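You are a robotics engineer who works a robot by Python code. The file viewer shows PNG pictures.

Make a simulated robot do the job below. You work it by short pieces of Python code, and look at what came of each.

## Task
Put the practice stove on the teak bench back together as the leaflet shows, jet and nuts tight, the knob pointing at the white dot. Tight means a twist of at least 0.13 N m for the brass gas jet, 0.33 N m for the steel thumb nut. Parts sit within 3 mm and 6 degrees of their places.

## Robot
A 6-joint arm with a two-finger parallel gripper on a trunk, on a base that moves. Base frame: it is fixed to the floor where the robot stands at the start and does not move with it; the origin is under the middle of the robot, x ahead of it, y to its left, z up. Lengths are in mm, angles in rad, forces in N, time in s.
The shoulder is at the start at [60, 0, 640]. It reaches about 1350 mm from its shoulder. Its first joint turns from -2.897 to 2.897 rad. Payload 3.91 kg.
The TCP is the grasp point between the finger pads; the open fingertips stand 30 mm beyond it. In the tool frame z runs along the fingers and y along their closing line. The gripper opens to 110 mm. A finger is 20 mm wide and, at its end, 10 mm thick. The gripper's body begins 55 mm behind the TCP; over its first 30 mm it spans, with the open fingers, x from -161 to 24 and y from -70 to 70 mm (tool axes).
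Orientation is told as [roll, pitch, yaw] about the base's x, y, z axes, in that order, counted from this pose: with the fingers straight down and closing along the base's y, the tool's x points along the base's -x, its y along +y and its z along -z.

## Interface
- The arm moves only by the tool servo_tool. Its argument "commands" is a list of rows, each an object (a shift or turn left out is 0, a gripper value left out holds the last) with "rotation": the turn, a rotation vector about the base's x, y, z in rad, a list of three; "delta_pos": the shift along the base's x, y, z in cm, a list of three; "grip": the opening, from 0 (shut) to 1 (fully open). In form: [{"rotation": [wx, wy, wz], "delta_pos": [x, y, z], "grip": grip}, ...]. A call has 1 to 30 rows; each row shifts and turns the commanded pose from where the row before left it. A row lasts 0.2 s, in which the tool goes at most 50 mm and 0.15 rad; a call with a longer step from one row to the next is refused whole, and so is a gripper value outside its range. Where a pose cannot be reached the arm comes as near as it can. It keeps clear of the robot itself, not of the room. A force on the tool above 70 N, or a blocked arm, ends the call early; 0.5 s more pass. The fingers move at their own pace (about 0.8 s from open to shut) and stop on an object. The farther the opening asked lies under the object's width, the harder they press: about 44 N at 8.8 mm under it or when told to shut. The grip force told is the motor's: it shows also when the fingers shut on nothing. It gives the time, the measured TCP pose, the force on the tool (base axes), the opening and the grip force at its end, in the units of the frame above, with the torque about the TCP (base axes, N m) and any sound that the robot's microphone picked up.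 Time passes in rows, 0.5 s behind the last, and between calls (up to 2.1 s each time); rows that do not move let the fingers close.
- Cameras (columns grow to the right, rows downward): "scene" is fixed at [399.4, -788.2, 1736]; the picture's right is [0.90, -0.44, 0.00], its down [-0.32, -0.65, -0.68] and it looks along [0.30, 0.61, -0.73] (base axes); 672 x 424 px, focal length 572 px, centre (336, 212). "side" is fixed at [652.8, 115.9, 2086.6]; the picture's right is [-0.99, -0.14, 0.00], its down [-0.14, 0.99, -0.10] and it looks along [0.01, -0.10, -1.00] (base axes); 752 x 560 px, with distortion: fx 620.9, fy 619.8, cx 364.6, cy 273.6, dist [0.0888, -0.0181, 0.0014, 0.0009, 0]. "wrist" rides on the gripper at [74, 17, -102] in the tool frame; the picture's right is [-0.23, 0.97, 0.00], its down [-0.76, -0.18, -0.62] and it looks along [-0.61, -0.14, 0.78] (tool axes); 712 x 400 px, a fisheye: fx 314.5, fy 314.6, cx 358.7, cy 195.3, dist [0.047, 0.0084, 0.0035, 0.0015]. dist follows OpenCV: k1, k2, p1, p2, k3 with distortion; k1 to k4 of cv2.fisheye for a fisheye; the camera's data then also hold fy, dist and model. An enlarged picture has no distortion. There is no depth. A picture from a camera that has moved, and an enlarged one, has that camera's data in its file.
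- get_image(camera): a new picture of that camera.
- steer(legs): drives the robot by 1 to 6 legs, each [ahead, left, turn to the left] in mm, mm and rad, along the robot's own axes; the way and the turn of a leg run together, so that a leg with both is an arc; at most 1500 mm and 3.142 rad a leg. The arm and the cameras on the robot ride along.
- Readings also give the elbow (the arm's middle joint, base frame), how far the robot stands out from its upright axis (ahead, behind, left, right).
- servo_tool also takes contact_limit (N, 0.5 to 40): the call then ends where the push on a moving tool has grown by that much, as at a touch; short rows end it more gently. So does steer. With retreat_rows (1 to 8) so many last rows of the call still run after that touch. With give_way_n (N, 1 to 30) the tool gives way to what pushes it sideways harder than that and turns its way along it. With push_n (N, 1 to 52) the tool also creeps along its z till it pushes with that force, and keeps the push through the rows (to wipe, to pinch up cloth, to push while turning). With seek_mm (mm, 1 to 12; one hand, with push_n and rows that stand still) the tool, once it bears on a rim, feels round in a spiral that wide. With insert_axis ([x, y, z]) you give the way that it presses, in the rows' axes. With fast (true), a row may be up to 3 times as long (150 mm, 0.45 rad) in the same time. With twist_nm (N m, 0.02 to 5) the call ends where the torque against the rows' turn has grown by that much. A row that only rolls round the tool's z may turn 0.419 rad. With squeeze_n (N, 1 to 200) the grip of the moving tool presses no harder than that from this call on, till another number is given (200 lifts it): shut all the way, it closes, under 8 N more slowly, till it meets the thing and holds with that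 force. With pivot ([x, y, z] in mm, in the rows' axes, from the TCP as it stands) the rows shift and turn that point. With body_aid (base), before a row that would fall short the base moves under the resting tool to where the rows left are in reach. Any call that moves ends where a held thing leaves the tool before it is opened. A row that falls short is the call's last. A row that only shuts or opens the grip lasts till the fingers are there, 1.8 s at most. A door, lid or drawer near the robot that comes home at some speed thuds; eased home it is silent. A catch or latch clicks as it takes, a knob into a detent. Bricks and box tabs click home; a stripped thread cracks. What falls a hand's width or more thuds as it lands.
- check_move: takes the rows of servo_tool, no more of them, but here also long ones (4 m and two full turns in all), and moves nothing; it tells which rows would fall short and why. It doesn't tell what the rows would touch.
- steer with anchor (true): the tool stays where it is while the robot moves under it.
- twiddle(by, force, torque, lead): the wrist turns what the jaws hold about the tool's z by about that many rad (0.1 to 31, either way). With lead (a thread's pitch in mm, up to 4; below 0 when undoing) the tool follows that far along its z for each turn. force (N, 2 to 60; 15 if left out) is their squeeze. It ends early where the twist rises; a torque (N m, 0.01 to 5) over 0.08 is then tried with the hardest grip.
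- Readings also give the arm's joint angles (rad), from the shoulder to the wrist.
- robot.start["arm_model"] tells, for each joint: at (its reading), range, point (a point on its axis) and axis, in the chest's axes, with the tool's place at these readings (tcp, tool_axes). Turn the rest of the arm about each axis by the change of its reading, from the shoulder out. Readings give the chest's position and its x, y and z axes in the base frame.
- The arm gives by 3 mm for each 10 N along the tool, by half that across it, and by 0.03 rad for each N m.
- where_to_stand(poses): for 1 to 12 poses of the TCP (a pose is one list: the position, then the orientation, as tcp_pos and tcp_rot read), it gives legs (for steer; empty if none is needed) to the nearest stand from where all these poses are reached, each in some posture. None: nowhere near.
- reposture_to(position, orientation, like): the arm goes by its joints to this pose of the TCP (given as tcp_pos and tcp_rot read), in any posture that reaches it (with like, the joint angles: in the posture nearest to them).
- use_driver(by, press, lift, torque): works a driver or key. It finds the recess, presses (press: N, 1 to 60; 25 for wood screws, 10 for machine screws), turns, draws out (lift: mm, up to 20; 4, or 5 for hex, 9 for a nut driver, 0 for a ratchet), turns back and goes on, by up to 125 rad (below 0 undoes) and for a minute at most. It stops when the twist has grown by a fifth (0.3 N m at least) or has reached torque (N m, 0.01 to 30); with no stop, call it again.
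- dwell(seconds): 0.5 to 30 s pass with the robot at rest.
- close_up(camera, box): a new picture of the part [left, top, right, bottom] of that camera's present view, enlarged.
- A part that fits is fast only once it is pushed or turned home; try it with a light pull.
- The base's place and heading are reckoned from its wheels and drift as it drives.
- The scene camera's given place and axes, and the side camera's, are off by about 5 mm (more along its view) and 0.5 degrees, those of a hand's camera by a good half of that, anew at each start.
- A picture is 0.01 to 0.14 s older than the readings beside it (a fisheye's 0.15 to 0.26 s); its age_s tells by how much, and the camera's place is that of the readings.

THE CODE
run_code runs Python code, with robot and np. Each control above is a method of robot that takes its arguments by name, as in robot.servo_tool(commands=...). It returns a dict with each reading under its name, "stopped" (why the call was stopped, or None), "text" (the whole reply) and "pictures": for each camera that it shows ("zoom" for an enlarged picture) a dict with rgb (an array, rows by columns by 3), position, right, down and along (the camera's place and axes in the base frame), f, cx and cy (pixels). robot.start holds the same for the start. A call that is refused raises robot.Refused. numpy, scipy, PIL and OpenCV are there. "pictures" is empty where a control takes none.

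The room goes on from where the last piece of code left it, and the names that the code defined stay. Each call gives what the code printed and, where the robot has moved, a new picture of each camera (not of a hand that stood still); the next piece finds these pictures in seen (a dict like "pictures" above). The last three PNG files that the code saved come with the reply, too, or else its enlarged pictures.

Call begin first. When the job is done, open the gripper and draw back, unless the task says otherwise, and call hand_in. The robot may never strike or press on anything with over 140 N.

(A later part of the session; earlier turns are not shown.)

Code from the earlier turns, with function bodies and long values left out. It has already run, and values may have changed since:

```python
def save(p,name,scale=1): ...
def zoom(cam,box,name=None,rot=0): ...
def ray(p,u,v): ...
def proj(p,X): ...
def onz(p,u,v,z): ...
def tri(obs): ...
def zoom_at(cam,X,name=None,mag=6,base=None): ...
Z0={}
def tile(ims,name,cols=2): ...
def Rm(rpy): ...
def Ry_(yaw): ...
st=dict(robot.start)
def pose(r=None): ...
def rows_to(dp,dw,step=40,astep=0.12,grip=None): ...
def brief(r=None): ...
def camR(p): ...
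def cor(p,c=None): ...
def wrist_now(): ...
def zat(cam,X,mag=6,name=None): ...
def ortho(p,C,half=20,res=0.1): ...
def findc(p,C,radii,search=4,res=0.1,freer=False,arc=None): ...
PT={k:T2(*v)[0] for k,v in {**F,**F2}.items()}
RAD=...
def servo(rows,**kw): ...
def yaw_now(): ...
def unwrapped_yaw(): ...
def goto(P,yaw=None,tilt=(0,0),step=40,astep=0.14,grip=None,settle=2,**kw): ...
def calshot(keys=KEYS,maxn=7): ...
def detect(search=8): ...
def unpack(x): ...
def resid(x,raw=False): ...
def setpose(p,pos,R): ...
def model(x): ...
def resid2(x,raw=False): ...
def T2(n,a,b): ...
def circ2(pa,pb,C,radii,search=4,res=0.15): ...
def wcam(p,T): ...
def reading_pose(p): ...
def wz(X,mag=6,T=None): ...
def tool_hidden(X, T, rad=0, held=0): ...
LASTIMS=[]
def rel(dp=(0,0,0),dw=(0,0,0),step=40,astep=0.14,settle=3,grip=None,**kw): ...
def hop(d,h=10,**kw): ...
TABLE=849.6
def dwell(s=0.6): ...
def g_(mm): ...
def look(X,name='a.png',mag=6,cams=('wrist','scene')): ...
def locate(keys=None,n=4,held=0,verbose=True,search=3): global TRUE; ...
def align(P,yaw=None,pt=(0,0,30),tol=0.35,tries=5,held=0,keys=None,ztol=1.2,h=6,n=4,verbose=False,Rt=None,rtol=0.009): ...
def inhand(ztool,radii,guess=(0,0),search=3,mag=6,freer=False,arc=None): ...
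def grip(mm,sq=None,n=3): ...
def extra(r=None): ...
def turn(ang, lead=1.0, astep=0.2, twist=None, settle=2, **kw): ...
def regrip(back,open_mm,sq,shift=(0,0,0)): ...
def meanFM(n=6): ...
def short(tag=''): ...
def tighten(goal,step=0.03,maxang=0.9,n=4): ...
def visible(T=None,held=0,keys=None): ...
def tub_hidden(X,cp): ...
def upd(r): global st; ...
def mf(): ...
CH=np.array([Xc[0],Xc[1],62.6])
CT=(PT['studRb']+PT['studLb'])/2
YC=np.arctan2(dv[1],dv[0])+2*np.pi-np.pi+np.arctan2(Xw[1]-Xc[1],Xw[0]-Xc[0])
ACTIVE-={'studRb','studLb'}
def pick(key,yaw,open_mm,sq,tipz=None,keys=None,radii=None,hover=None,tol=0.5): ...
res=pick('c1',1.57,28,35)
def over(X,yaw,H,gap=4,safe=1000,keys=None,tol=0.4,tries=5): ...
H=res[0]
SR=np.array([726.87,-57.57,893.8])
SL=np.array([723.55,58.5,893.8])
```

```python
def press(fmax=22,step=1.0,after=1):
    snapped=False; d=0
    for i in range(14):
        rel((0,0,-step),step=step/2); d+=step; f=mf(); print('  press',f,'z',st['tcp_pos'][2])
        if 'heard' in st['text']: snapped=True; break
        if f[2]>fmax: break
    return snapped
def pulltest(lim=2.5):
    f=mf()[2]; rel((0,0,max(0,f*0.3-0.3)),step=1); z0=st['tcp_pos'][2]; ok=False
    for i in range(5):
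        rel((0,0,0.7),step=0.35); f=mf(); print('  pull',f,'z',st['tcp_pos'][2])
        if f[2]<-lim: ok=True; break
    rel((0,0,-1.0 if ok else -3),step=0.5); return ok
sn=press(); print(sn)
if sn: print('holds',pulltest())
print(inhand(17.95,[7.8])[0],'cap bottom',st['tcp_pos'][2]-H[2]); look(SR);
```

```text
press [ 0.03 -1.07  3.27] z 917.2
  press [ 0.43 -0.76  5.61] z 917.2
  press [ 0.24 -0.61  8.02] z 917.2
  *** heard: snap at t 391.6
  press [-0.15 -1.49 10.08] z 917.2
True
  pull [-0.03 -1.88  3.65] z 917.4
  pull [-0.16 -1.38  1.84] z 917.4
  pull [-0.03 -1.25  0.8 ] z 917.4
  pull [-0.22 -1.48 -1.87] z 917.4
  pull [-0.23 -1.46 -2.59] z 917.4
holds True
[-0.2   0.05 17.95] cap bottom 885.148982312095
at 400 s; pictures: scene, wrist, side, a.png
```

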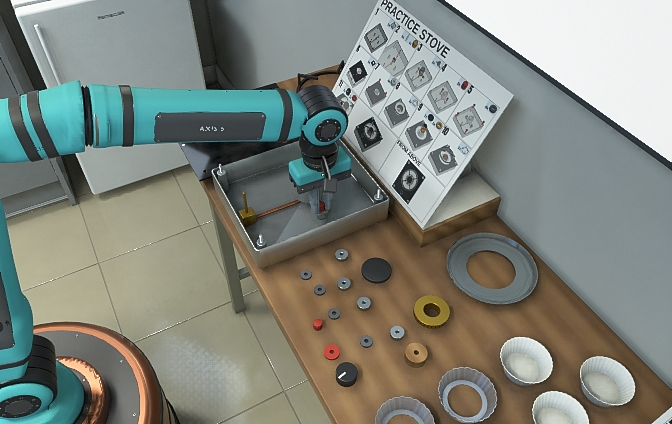

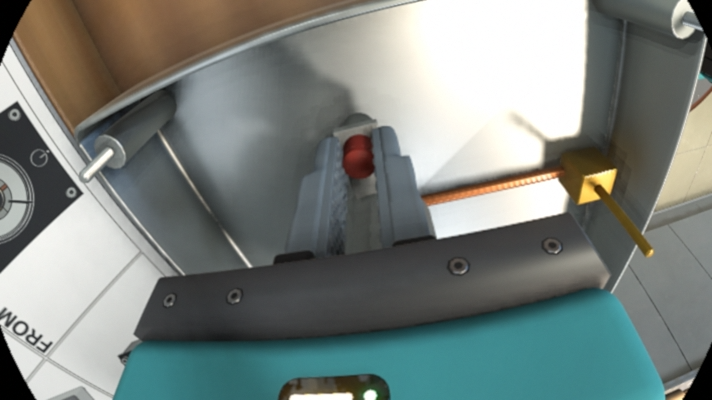

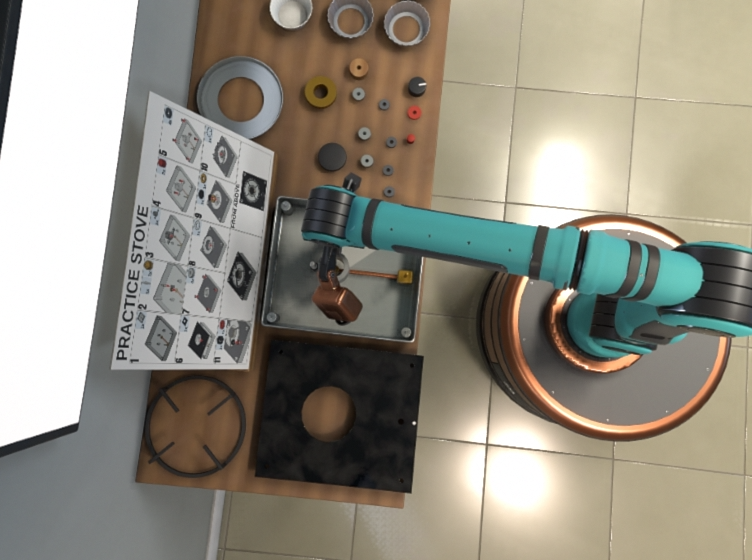

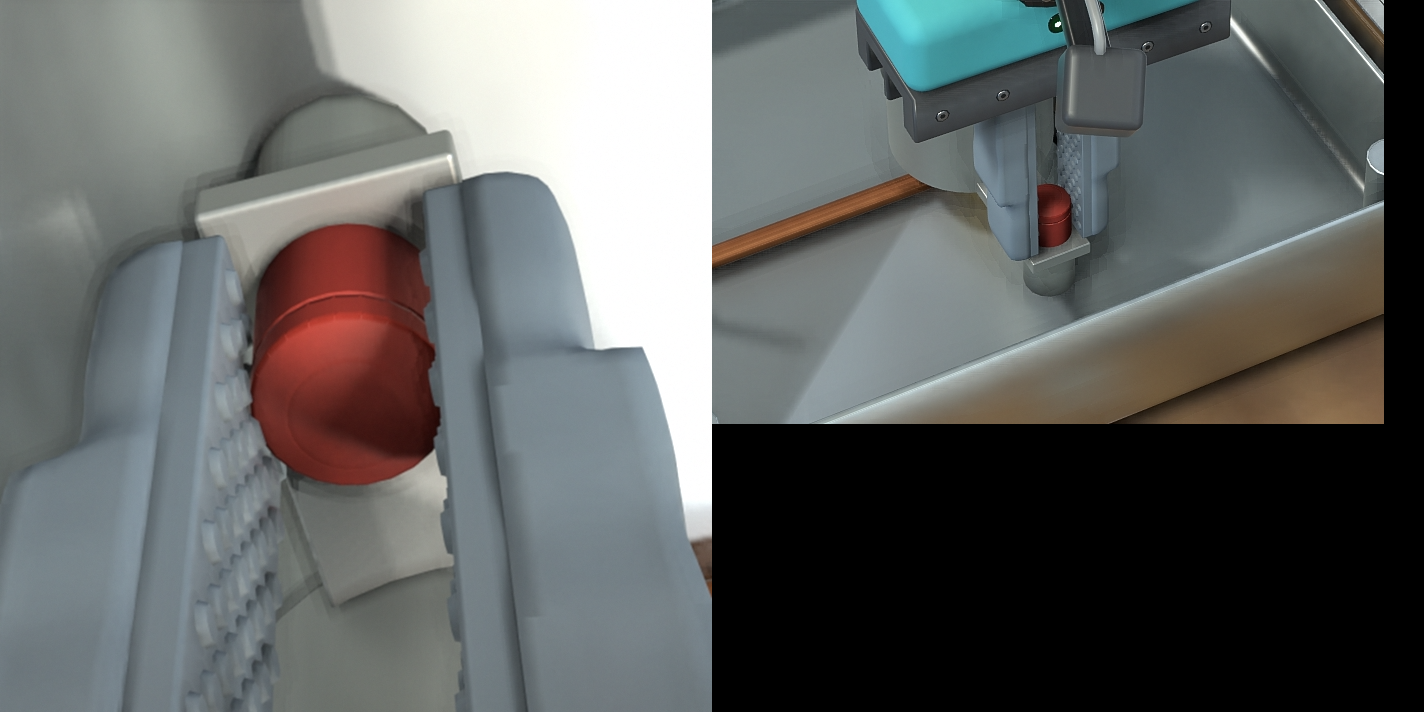

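```python
def release(open_mm,up=90):
    servo([{'grip':g_(open_mm)},{},{}]); rel((0,0,20),step=5,settle=0); rel((0,0,up-20),step=30,settle=1)
release(26,100)
goto([660,-200,1020],1.57)
res=pick('c2',-1.57,28,35); H=res[0]
T=over(SL,-1.57,H)
r=rel((0,0,-18),step=1,contact_limit=4); dwell(); print(mf(),'cap bottom',st['tcp_pos'][2]-H[2]); look(SL);
```

```text
align err [0.27 0.02 0.88] rot [6.92 1.91 4.49]
locate ['c2', 'n3'] P [ 612.36 -285.44  881.71] rpy(mrad) [    1.12    -7.33 -1572.47] d [ 0.   -0.01 -0.55] maxres 0.04
in tool before grip [-0.11  0.04 17.49] tip z 851.7089302758556
w 14.9 gf 30.2 [-0.3, 0.6, -0.7]
in hand [-0.96 -0.01 17.49] w 14.9
visible ['postFLb']
locate ['postFLb'] P [721.66  57.61 939.25] rpy(mrad) [    0.74    -4.79 -1565.4 ] d [ 0.41 -0.34 -0.47] maxres 0.01
  align err [ 1.87  2.   -9.35] rot [ 4.79  0.76 -4.6 ]
locate ['postBLb', 'postFLb'] P [722.93  59.35 929.62] rpy(mrad) [    2.15    -2.9  -1563.86] d [-1.94 -0.66 -0.56] maxres 0.02
  align err [0.55 0.2  0.29] rot [ 2.89  2.17 -6.14]
locate ['postBLb', 'postFLb'] P [723.31  59.06 929.35] rpy(mrad) [    2.13    -2.89 -1563.82] d [-1.96 -0.65 -0.48] maxres 0.02
  align err [0.18 0.49 0.55] rot [ 2.88  2.14 -6.18]
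locate ['postBLb', 'postFLb'] P [723.6   60.17 930.06] rpy(mrad) [   -0.05    -4.58 -1564.97] d [-0.47 -0.41  0.  ] maxres 0.02
  align err [-0.05 -0.56 -0.16] rot [ 4.58 -0.03 -5.03]
locate ['postBLb', 'postFLb'] P [723.34  59.71 930.37] rpy(mrad) [   -0.09    -4.56 -1564.89] d [-0.44 -0.42  0.06] maxres 0.03
  align err [ 0.22 -0.11 -0.47] rot [ 4.56 -0.07 -5.11]
  *** heard: snap at t 438.9
STOPPED: stopped in row 18: the force on the tool changed by as much as was asked; the commanded pose now lies on the row's line, as far along as the tool got
[-0.65 -2.46  1.4 ] cap bottom 883.2910697241444
at 439 s; pictures: scene, wrist, side, hand.png, b.png, a.png
```

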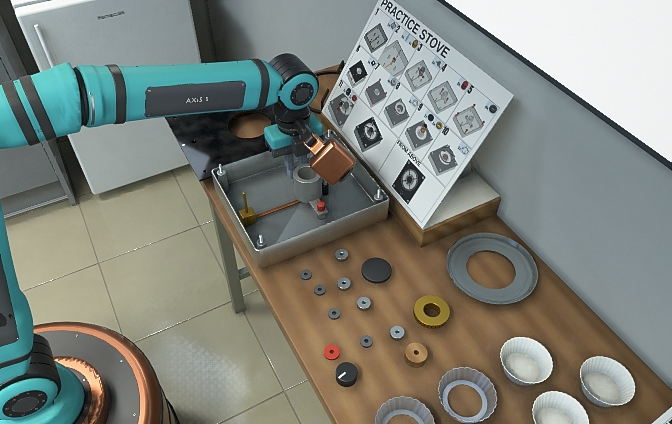

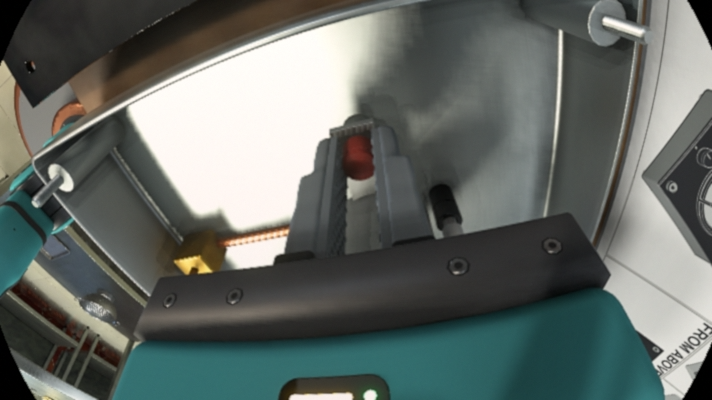

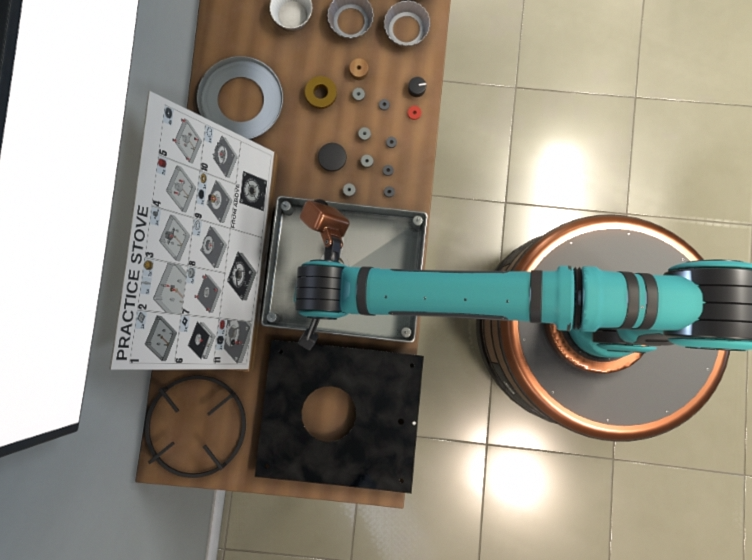

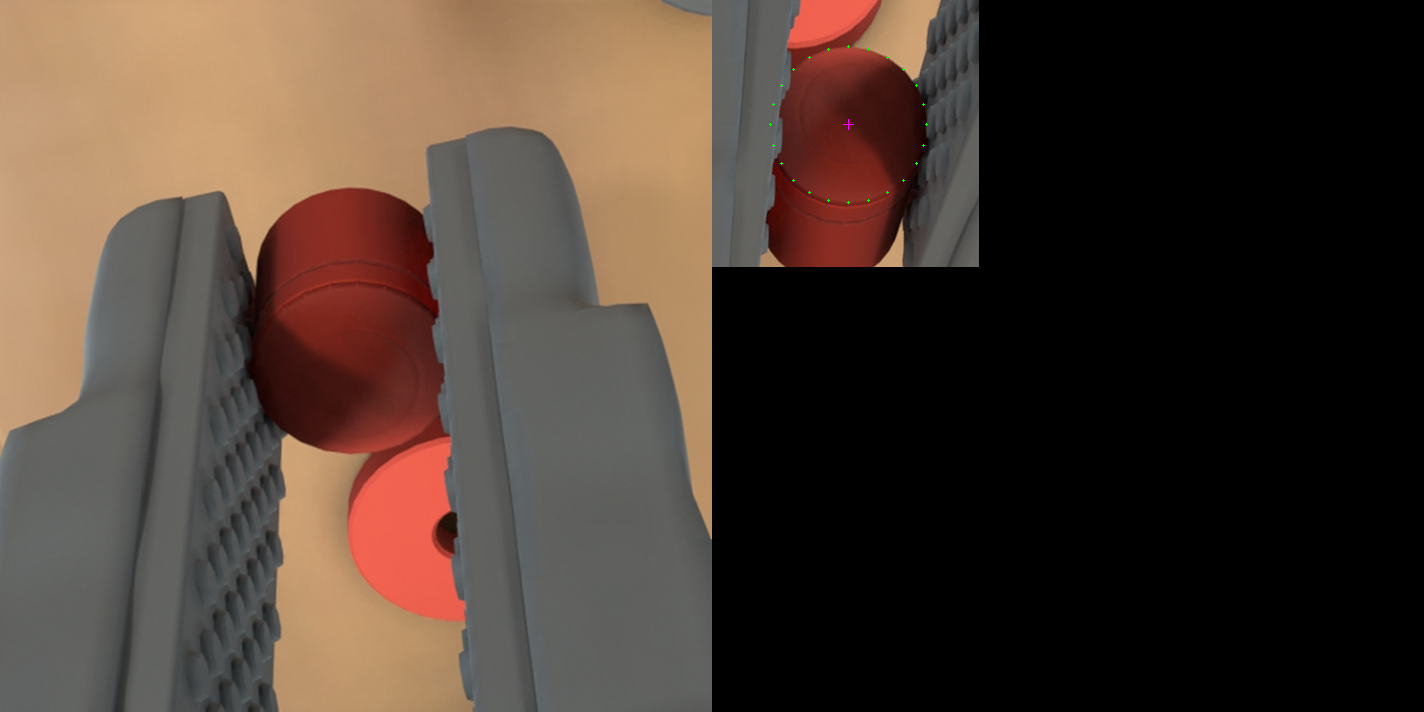

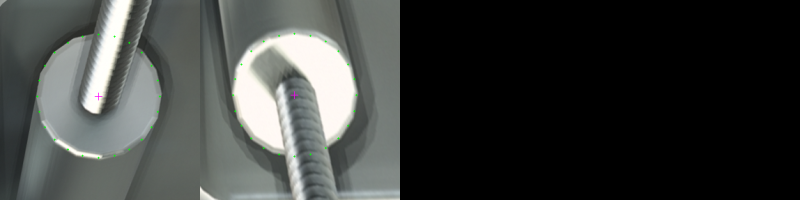

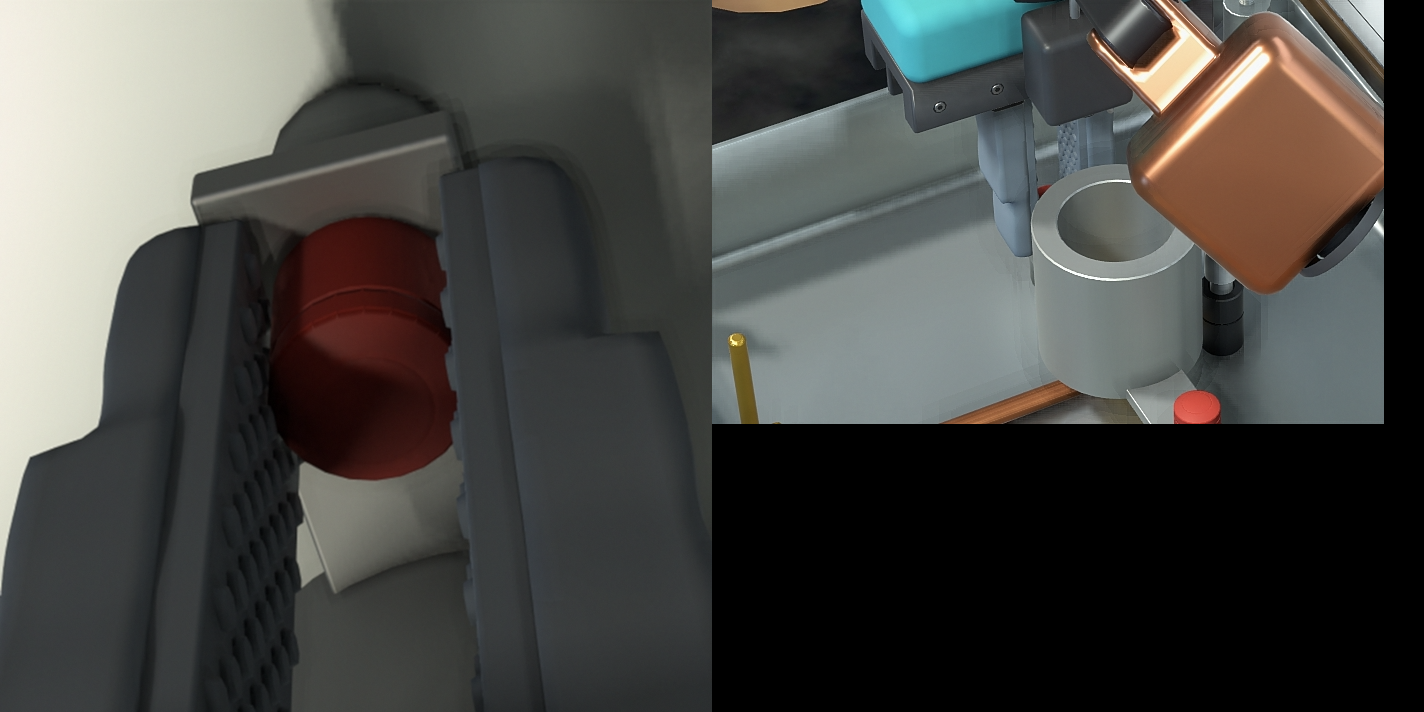

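```python
rel((0,0,-2),step=0.5); print(mf()); print('holds',pulltest())
release(26,110)
goto([660,-170,1020],-1.57)
look([725,0,890],'a.png',mag=4,cams=('scene','side'))
res=pick('w1',-1.57,34,20,tipz=TABLE+0.9)
```

```text
[-0.23 -2.12  5.34]
  pull [-0.15 -1.97  0.75] z 915.3
  pull [-0.52 -2.25 -1.78] z 915.3
  pull [-0.56 -2.28 -2.43] z 915.3
  pull [-0.47 -2.57 -4.54] z 915.4
holds True
  align err [ 0.16 -0.75  0.17] rot [-0.06  2.29  1.7 ]
  align err [ 0.14 -0.41 -0.65] rot [0.06 0.28 2.59]
locate ['w1', 'postFRb', 'n1'] P [ 640.24 -172.59  880.64] rpy(mrad) [    1.04    -0.58 -1571.92] d [ 0.4  -0.42  0.1 ] maxres 0.05
in tool before grip [-0.69  0.02 26.58] tip z 850.641296240606
w 20.9 gf 21.0 [-0.2, 0.0, 0.2]
in hand [-0.68  0.04 26.58] w 20.9
at 466 s; pictures: scene, wrist, side, a.png, hand.png
```

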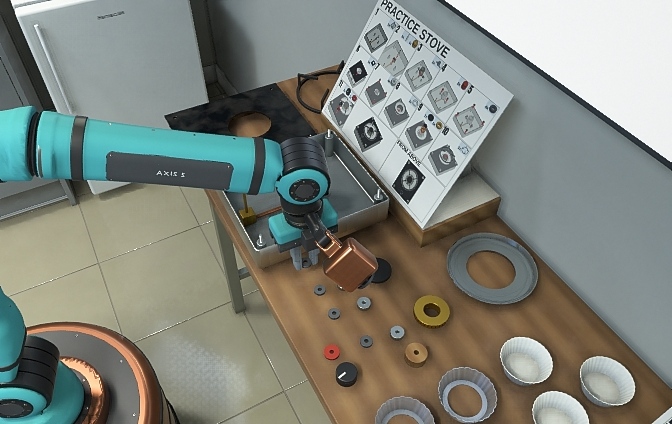

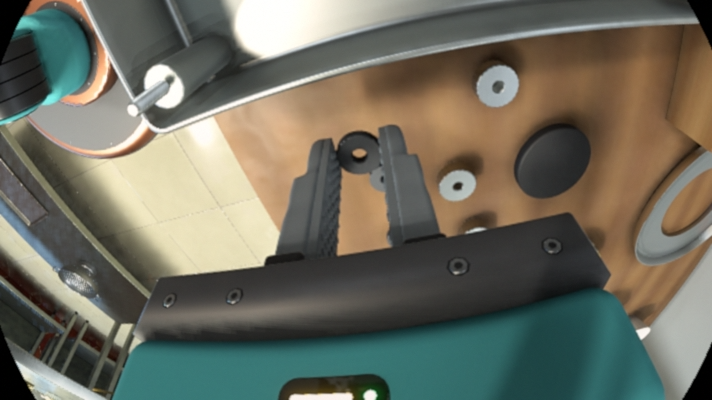

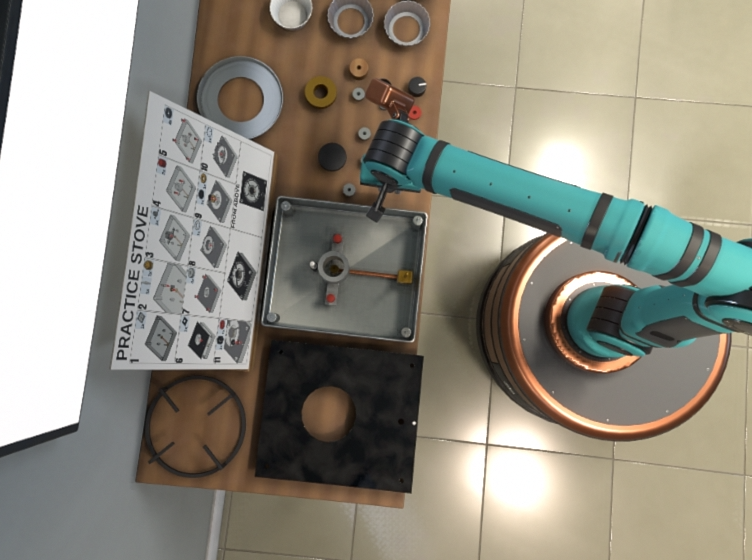

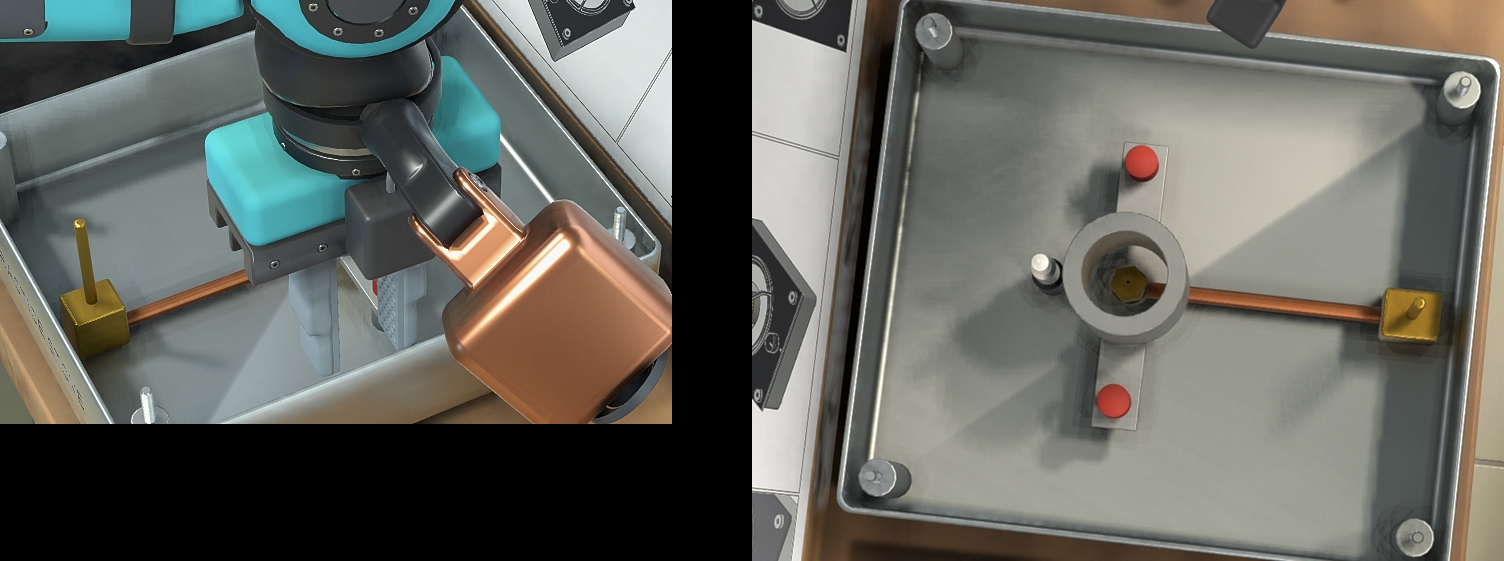

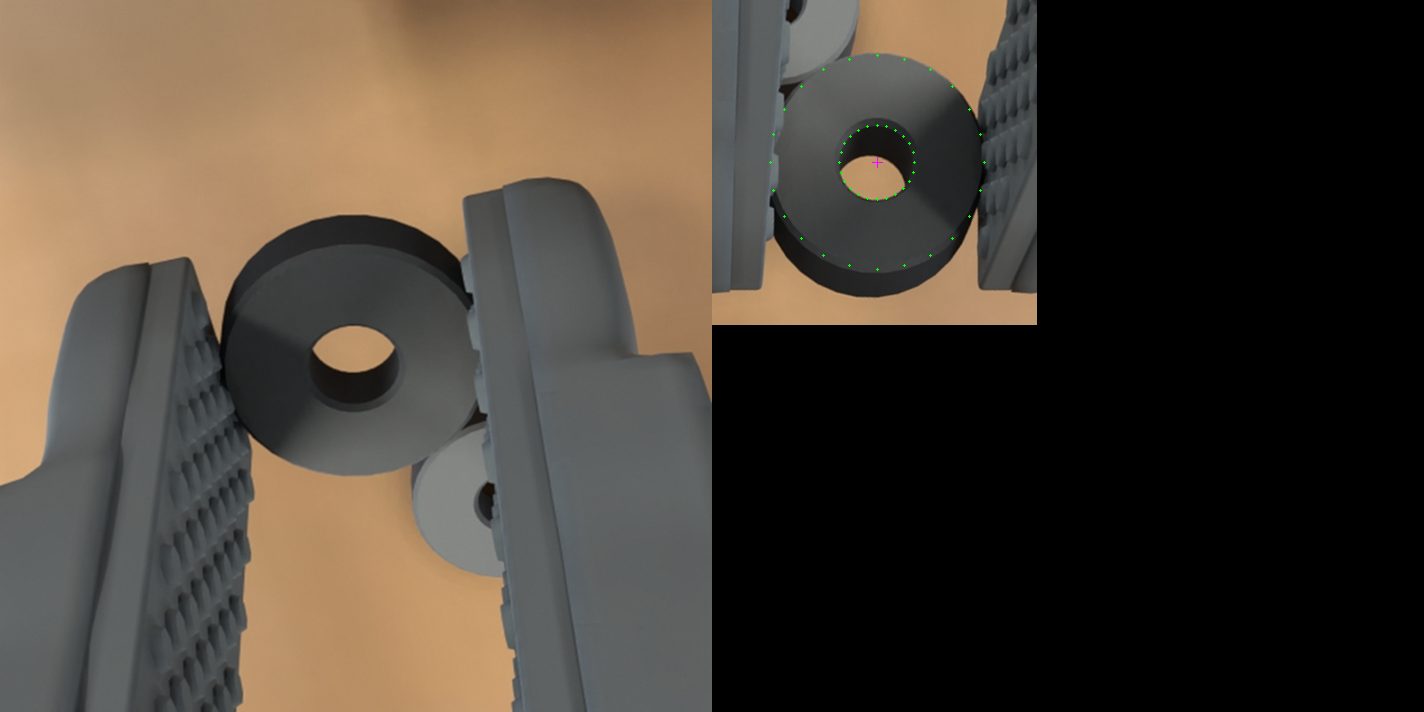

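```python
POST={k:np.array([*PT['post'+k+'b'][:2],935.4]) for k in ('FR','FL','BR','BL')}; print(POST)
H=res[0]+[-0.1,0,0]
T=over(POST['FR'],-1.57,H,gap=14,keys=['postFRb'],tol=0.35)
rel((0,0,-11),step=4,settle=0)
r=rel((0,0,-26),step=1,contact_limit=3); dwell(); print(mf(),'washer bottom',st['tcp_pos'][2]-H[2]); look(PT['postFRb']);
```

```text
{'FR': array([ 579.27, -111.03,  935.4 ]), 'FL': array([572.88, 102.99, 935.4 ]), 'BR': array([ 833.24, -103.58,  935.4 ]), 'BL': array([827.08, 110.54, 935.4 ])}
locate ['postFRb'] P [ 578.26 -110.96  988.49] rpy(mrad) [   -3.03     1.8  -1572.75] d [-0.14 -0.51  0.18] maxres 0.01
  align err [ 1.06  0.66 -8.05] rot [-1.8  -3.03  2.75]
locate ['postFRb'] P [ 579.44 -109.97  979.44] rpy(mrad) [   -5.21     0.41 -1572.73] d [-0.25 -0.1   0.07] maxres 0.01
  align err [-0.04 -0.29  1.  ] rot [-0.42 -5.21  2.73]
STOPPED: stopped in row 25: the force on the tool changed by as much as was asked; the commanded pose now lies on the row's line, as far along as the tool got
[-0.38 -0.65  0.57] washer bottom 916.058703759394
at 479 s; pictures: scene, wrist, side, b.png, a.png
```

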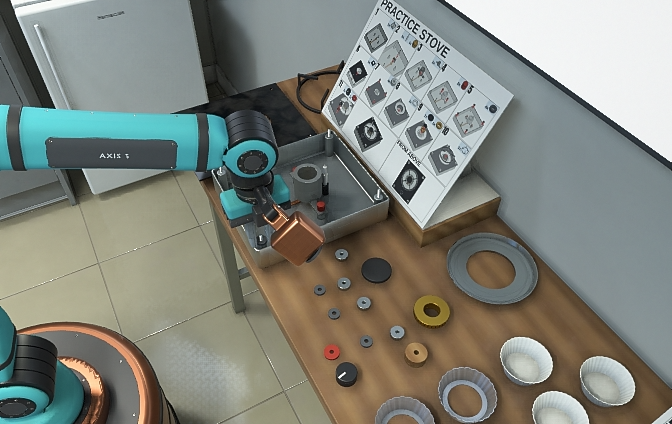

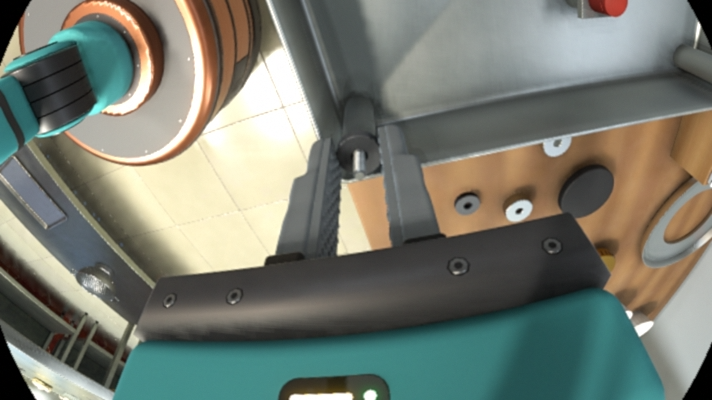

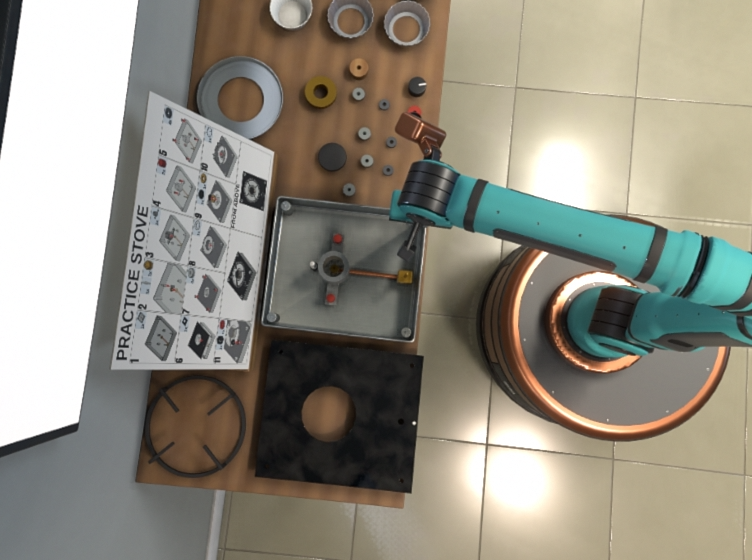

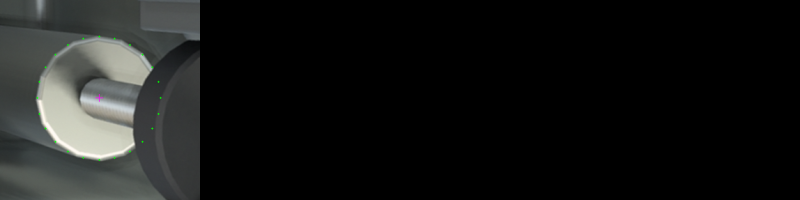

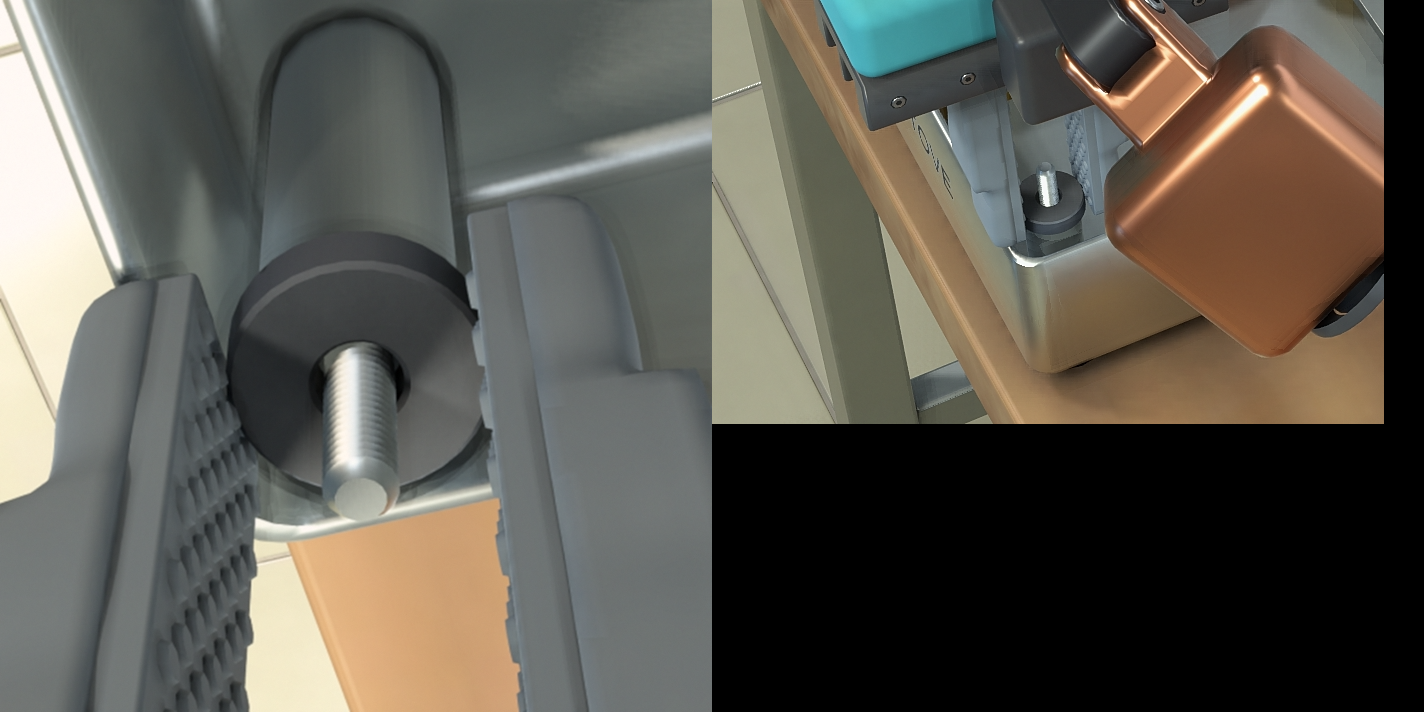

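```python
rel((0,0,1.0),step=0.5); release(28,80); ACTIVE.discard('postFRb')
def washer(k,post,yawp=-1.57,yawq=-1.57):
    res=pick(k,yawp,34,20,tipz=TABLE+0.9)
    if res is None or not 19<st['width']<22.5: print('pick failed'); return False
    H=res[0]+[-0.1,0,0]
    T=over(POST[post],yawq,H,gap=14,keys=['post'+post+'b'],tol=0.35)
    zb=(T[0]+T[1]@H)[2]
    rel((0,0,938.5-zb),step=4,settle=0)
    r=rel((0,0,917-938.5),step=1,contact_limit=3); dwell(); zb=st['tcp_pos'][2]-H[2]; print(mf(),'washer bottom',zb); look(PT['post'+post+'b'],'a_%s.png'%post)
    if zb>919.5: print('not down'); return False
    if r['stopped']: rel((0,0,1.0),step=0.5)
    release(28,80); ACTIVE.discard('post'+post+'b'); return True
print(washer('w2','FL'))
```

```text
align err [-0.96  0.45 -0.97] rot [1.97 3.22 2.44]
  align err [-0.13  0.74 -0.53] rot [2.01 2.33 3.13]
  align err [0.32 0.23 0.07] rot [1.99 2.76 2.55]
locate ['w2'] P [ 648.36 -216.02  880.63] rpy(mrad) [    2.58    -1.98 -1572.81] d [ 0.04 -0.52  0.23] maxres 0.01
in tool before grip [-0.62  0.28 26.59] tip z 850.6323639240269
w 20.9 gf 21.3 [-0.5, -0.2, 0.4]
in hand [-0.81  0.14 26.59] w 20.9
locate ['postFLb'] P [571.76 103.67 988.89] rpy(mrad) [   -2.67     0.58 -1576.11] d [-0.26 -0.13  0.08] maxres 0.01
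  align err [ 1.06  0.21 -8.46] rot [-0.59 -2.67  6.11]
locate ['postFLb'] P [573.15 104.51 978.98] rpy(mrad) [   -1.26     0.   -1576.29] d [-0.52  0.21 -0.05] maxres 0.01
  align err [-0.37 -0.61  1.45] rot [-0.   -1.26  6.29]
locate ['postFLb'] P [572.98 103.52 980.53] rpy(mrad) [   -1.03     0.57 -1575.46] d [-0.86 -0.07  0.08] maxres 0.01
  align err [-0.21  0.37 -0.09] rot [-0.57 -1.03  5.46]
locate ['postFLb'] P [572.46 104.19 981.01] rpy(mrad) [   -1.77     0.53 -1575.89] d [-0.95  0.1  -0.  ] maxres 0.01
  align err [ 0.33 -0.31 -0.58] rot [-0.54 -1.77  5.89]
locate ['postFLb'] P [572.84 104.23 980.99] rpy(mrad) [   -1.76     0.54 -1575.85] d [-0.98  0.14 -0.02] maxres 0.01
  align err [-0.04 -0.35 -0.56] rot [-0.55 -1.76  5.85]
[ 0.12  0.3  -0.19] washer bottom 916.9676360759731
True
at 523 s; pictures: scene, wrist, side, hand.png, b.png, a_FL.png
```

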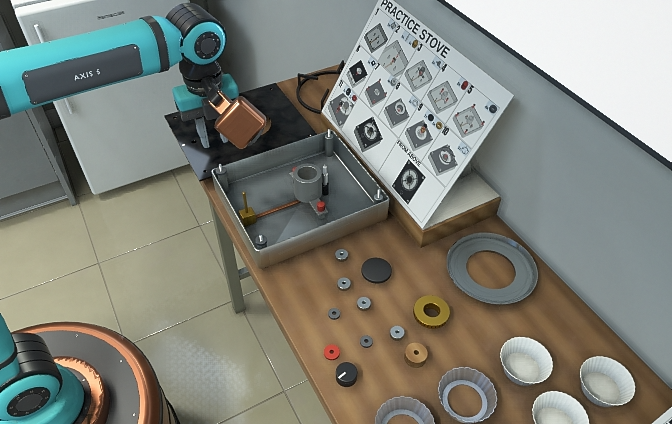

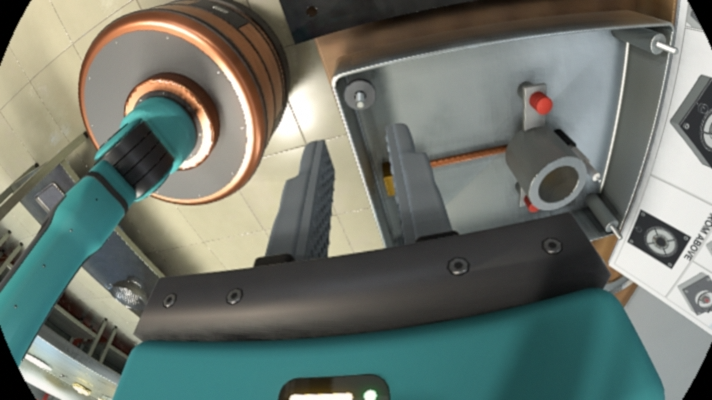

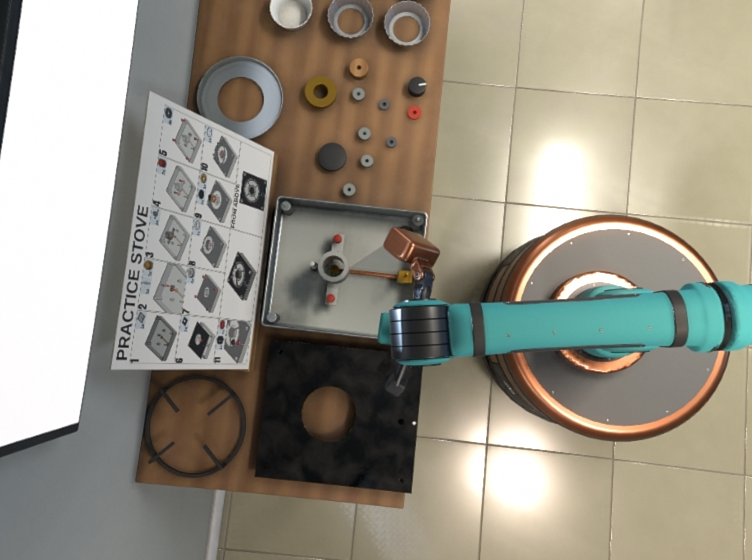

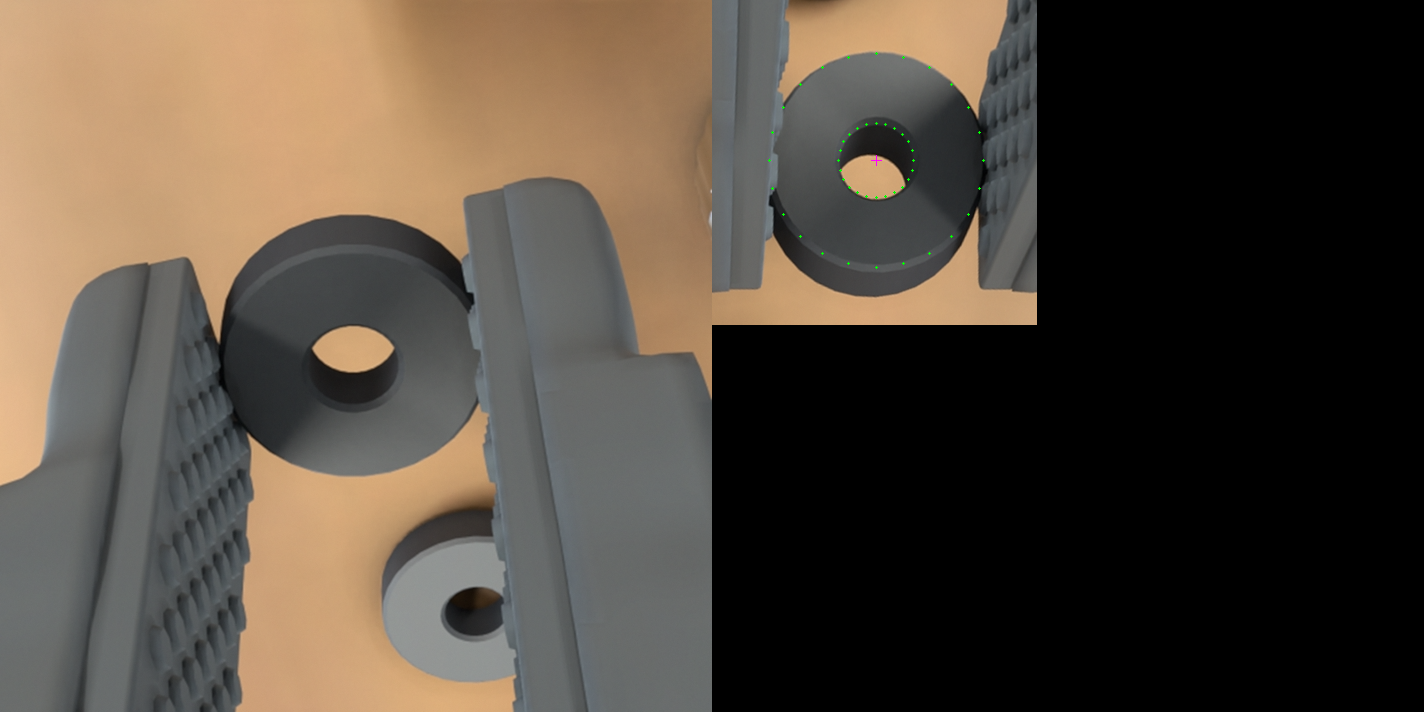

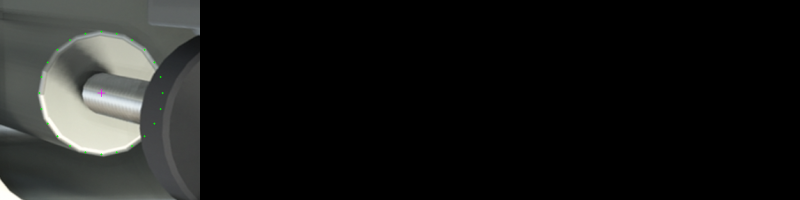

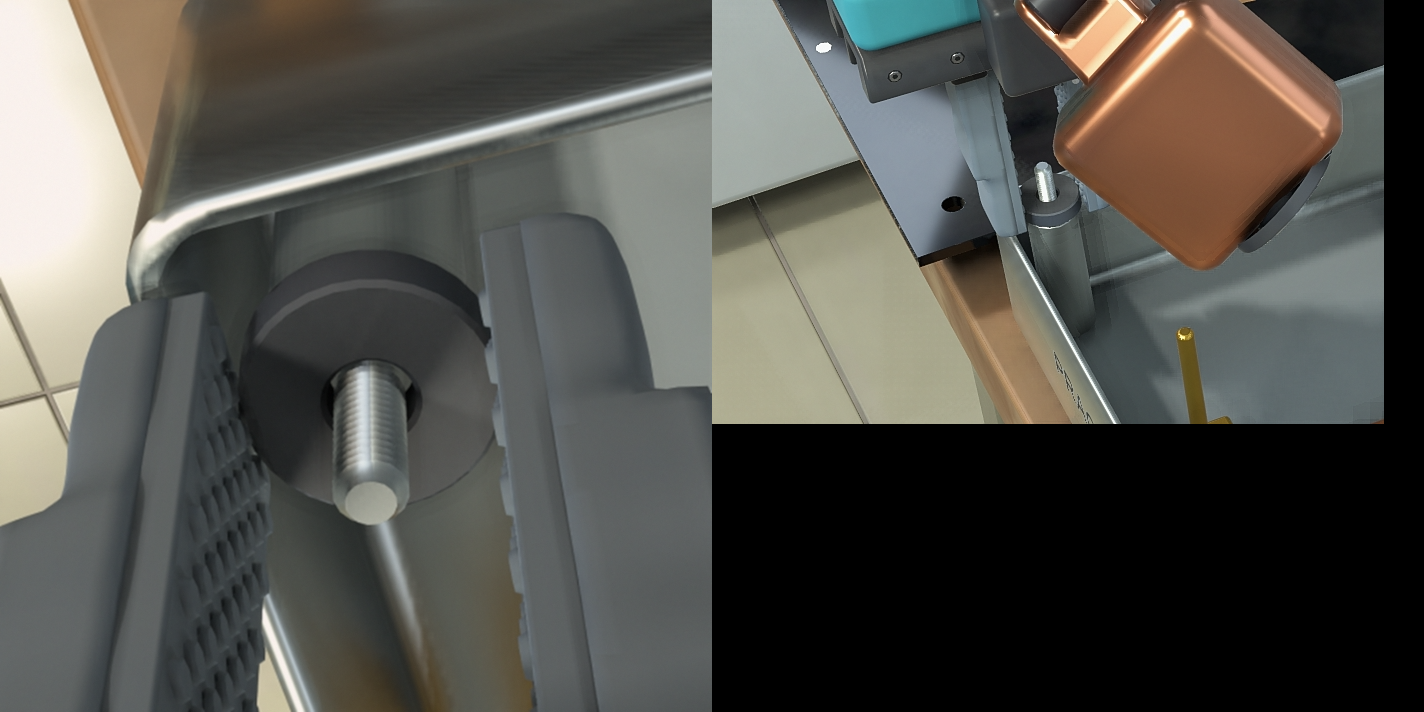

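```python
ok=washer('w3','BR',yawq=-1.7)
if ok: print(washer('w4','BL',yawq=-1.7))
```

```text
align err [ 1.49 -0.81 -0.6 ] rot [ 5.35 -4.39  5.94]
  align err [0.31 0.36 0.34] rot [ 6.5  -3.62  5.77]
locate ['w3', 'n2', 'n3'] P [ 649.95 -274.73  880.51] rpy(mrad) [   -3.73    -6.32 -1575.66] d [-0.62 -0.45  0.27] maxres 0.07
in tool before grip [-0.28  0.11 26.56] tip z 850.514485089993
w 20.9 gf 20.9 [-0.5, 0.5, 1.9]
in hand [ 0.2   0.17 26.56] w 20.9
locate ['postBRb'] P [ 832.   -105.35  987.91] rpy(mrad) [   -6.09    -3.22 -1703.59] d [-0.33  0.16 -0.02] maxres 0.01
  align err [ 1.26  1.76 -7.59] rot [ 2.4  -6.46  3.6 ]
locate ['postBRb'] P [ 833.37 -103.24  982.  ] rpy(mrad) [   -1.89    -0.14 -1704.24] d [-0.14  0.49 -0.13] maxres 0.01
  align err [-0.26 -0.43 -1.69] rot [-0.11 -1.9   4.24]
locate ['postBRb'] P [ 833.6  -103.41  981.04] rpy(mrad) [   -1.48    -0.49 -1703.71] d [-0.32 -0.71  0.25] maxres 0.01
  align err [-0.5  -0.25 -0.72] rot [ 0.29 -1.53  3.71]
locate ['postBRb'] P [ 833.07 -103.37  979.19] rpy(mrad) [   -1.28     0.15 -1703.71] d [-0.68 -0.81  0.29] maxres 0.02
  align err [ 0.03 -0.31  1.12] rot [-0.31 -1.25  3.71]
[-0.18 -0.16  0.03] washer bottom 916.6855149100071
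  align err [ 2.62  0.88 -0.92] rot [-0.62 -0.15  1.15]
  align err [ 0.41  0.25 -0.16] rot [-0.58 -0.27  1.21]
locate ['w4', 'n4', 'rw'] P [ 675.49 -351.4   880.41] rpy(mrad) [   -0.38     0.69 -1570.99] d [-0.25  0.03  0.12] maxres 0.04
in tool before grip [ 0.66 -0.13 26.49] tip z 850.4058384732376
w 19.8 gf 17.3 [-0.3, -0.3, 0.4]
in hand [-0.43  0.14 26.49] w 19.8
locate ['postBLb'] P [826.35 110.12 986.72] rpy(mrad) [   -4.46    -0.37 -1699.05] d [-0.38 -0.42  0.19] maxres 0.01
  align err [ 0.8   0.96 -6.51] rot [-0.21 -4.47 -0.95]
locate ['postBLb'] P [826.18 110.67 980.65] rpy(mrad) [   -3.63    -0.04 -1698.18] d [-0.21  0.39 -0.11] maxres 0.01
  align err [ 0.94  0.4  -0.44] rot [-0.42 -3.61 -1.82]
locate ['postBLb'] P [827.1  110.55 979.08] rpy(mrad) [   -3.72    -0.77 -1698.  ] d [-1.04  0.08  0.04] maxres 0.01
  align err [0.02 0.54 1.12] rot [ 0.29 -3.79 -2.  ]
locate ['postBLb'] P [827.28 111.03 979.82] rpy(mrad) [   -3.24     0.21 -1699.54] d [-0.37 -0.09  0.09] maxres 0.01
  align err [-0.17  0.03  0.38] rot [-0.62 -3.19 -0.46]
STOPPED: stopped in row 25: the force on the tool changed by as much as was asked; the commanded pose now lies on the row's line, as far along as the tool got
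[-2.63 -1.09  1.04] washer bottom 917.0941615267624
True
at 600 s; pictures: scene, wrist, side, hand.png, b.png, a_BL.png
```

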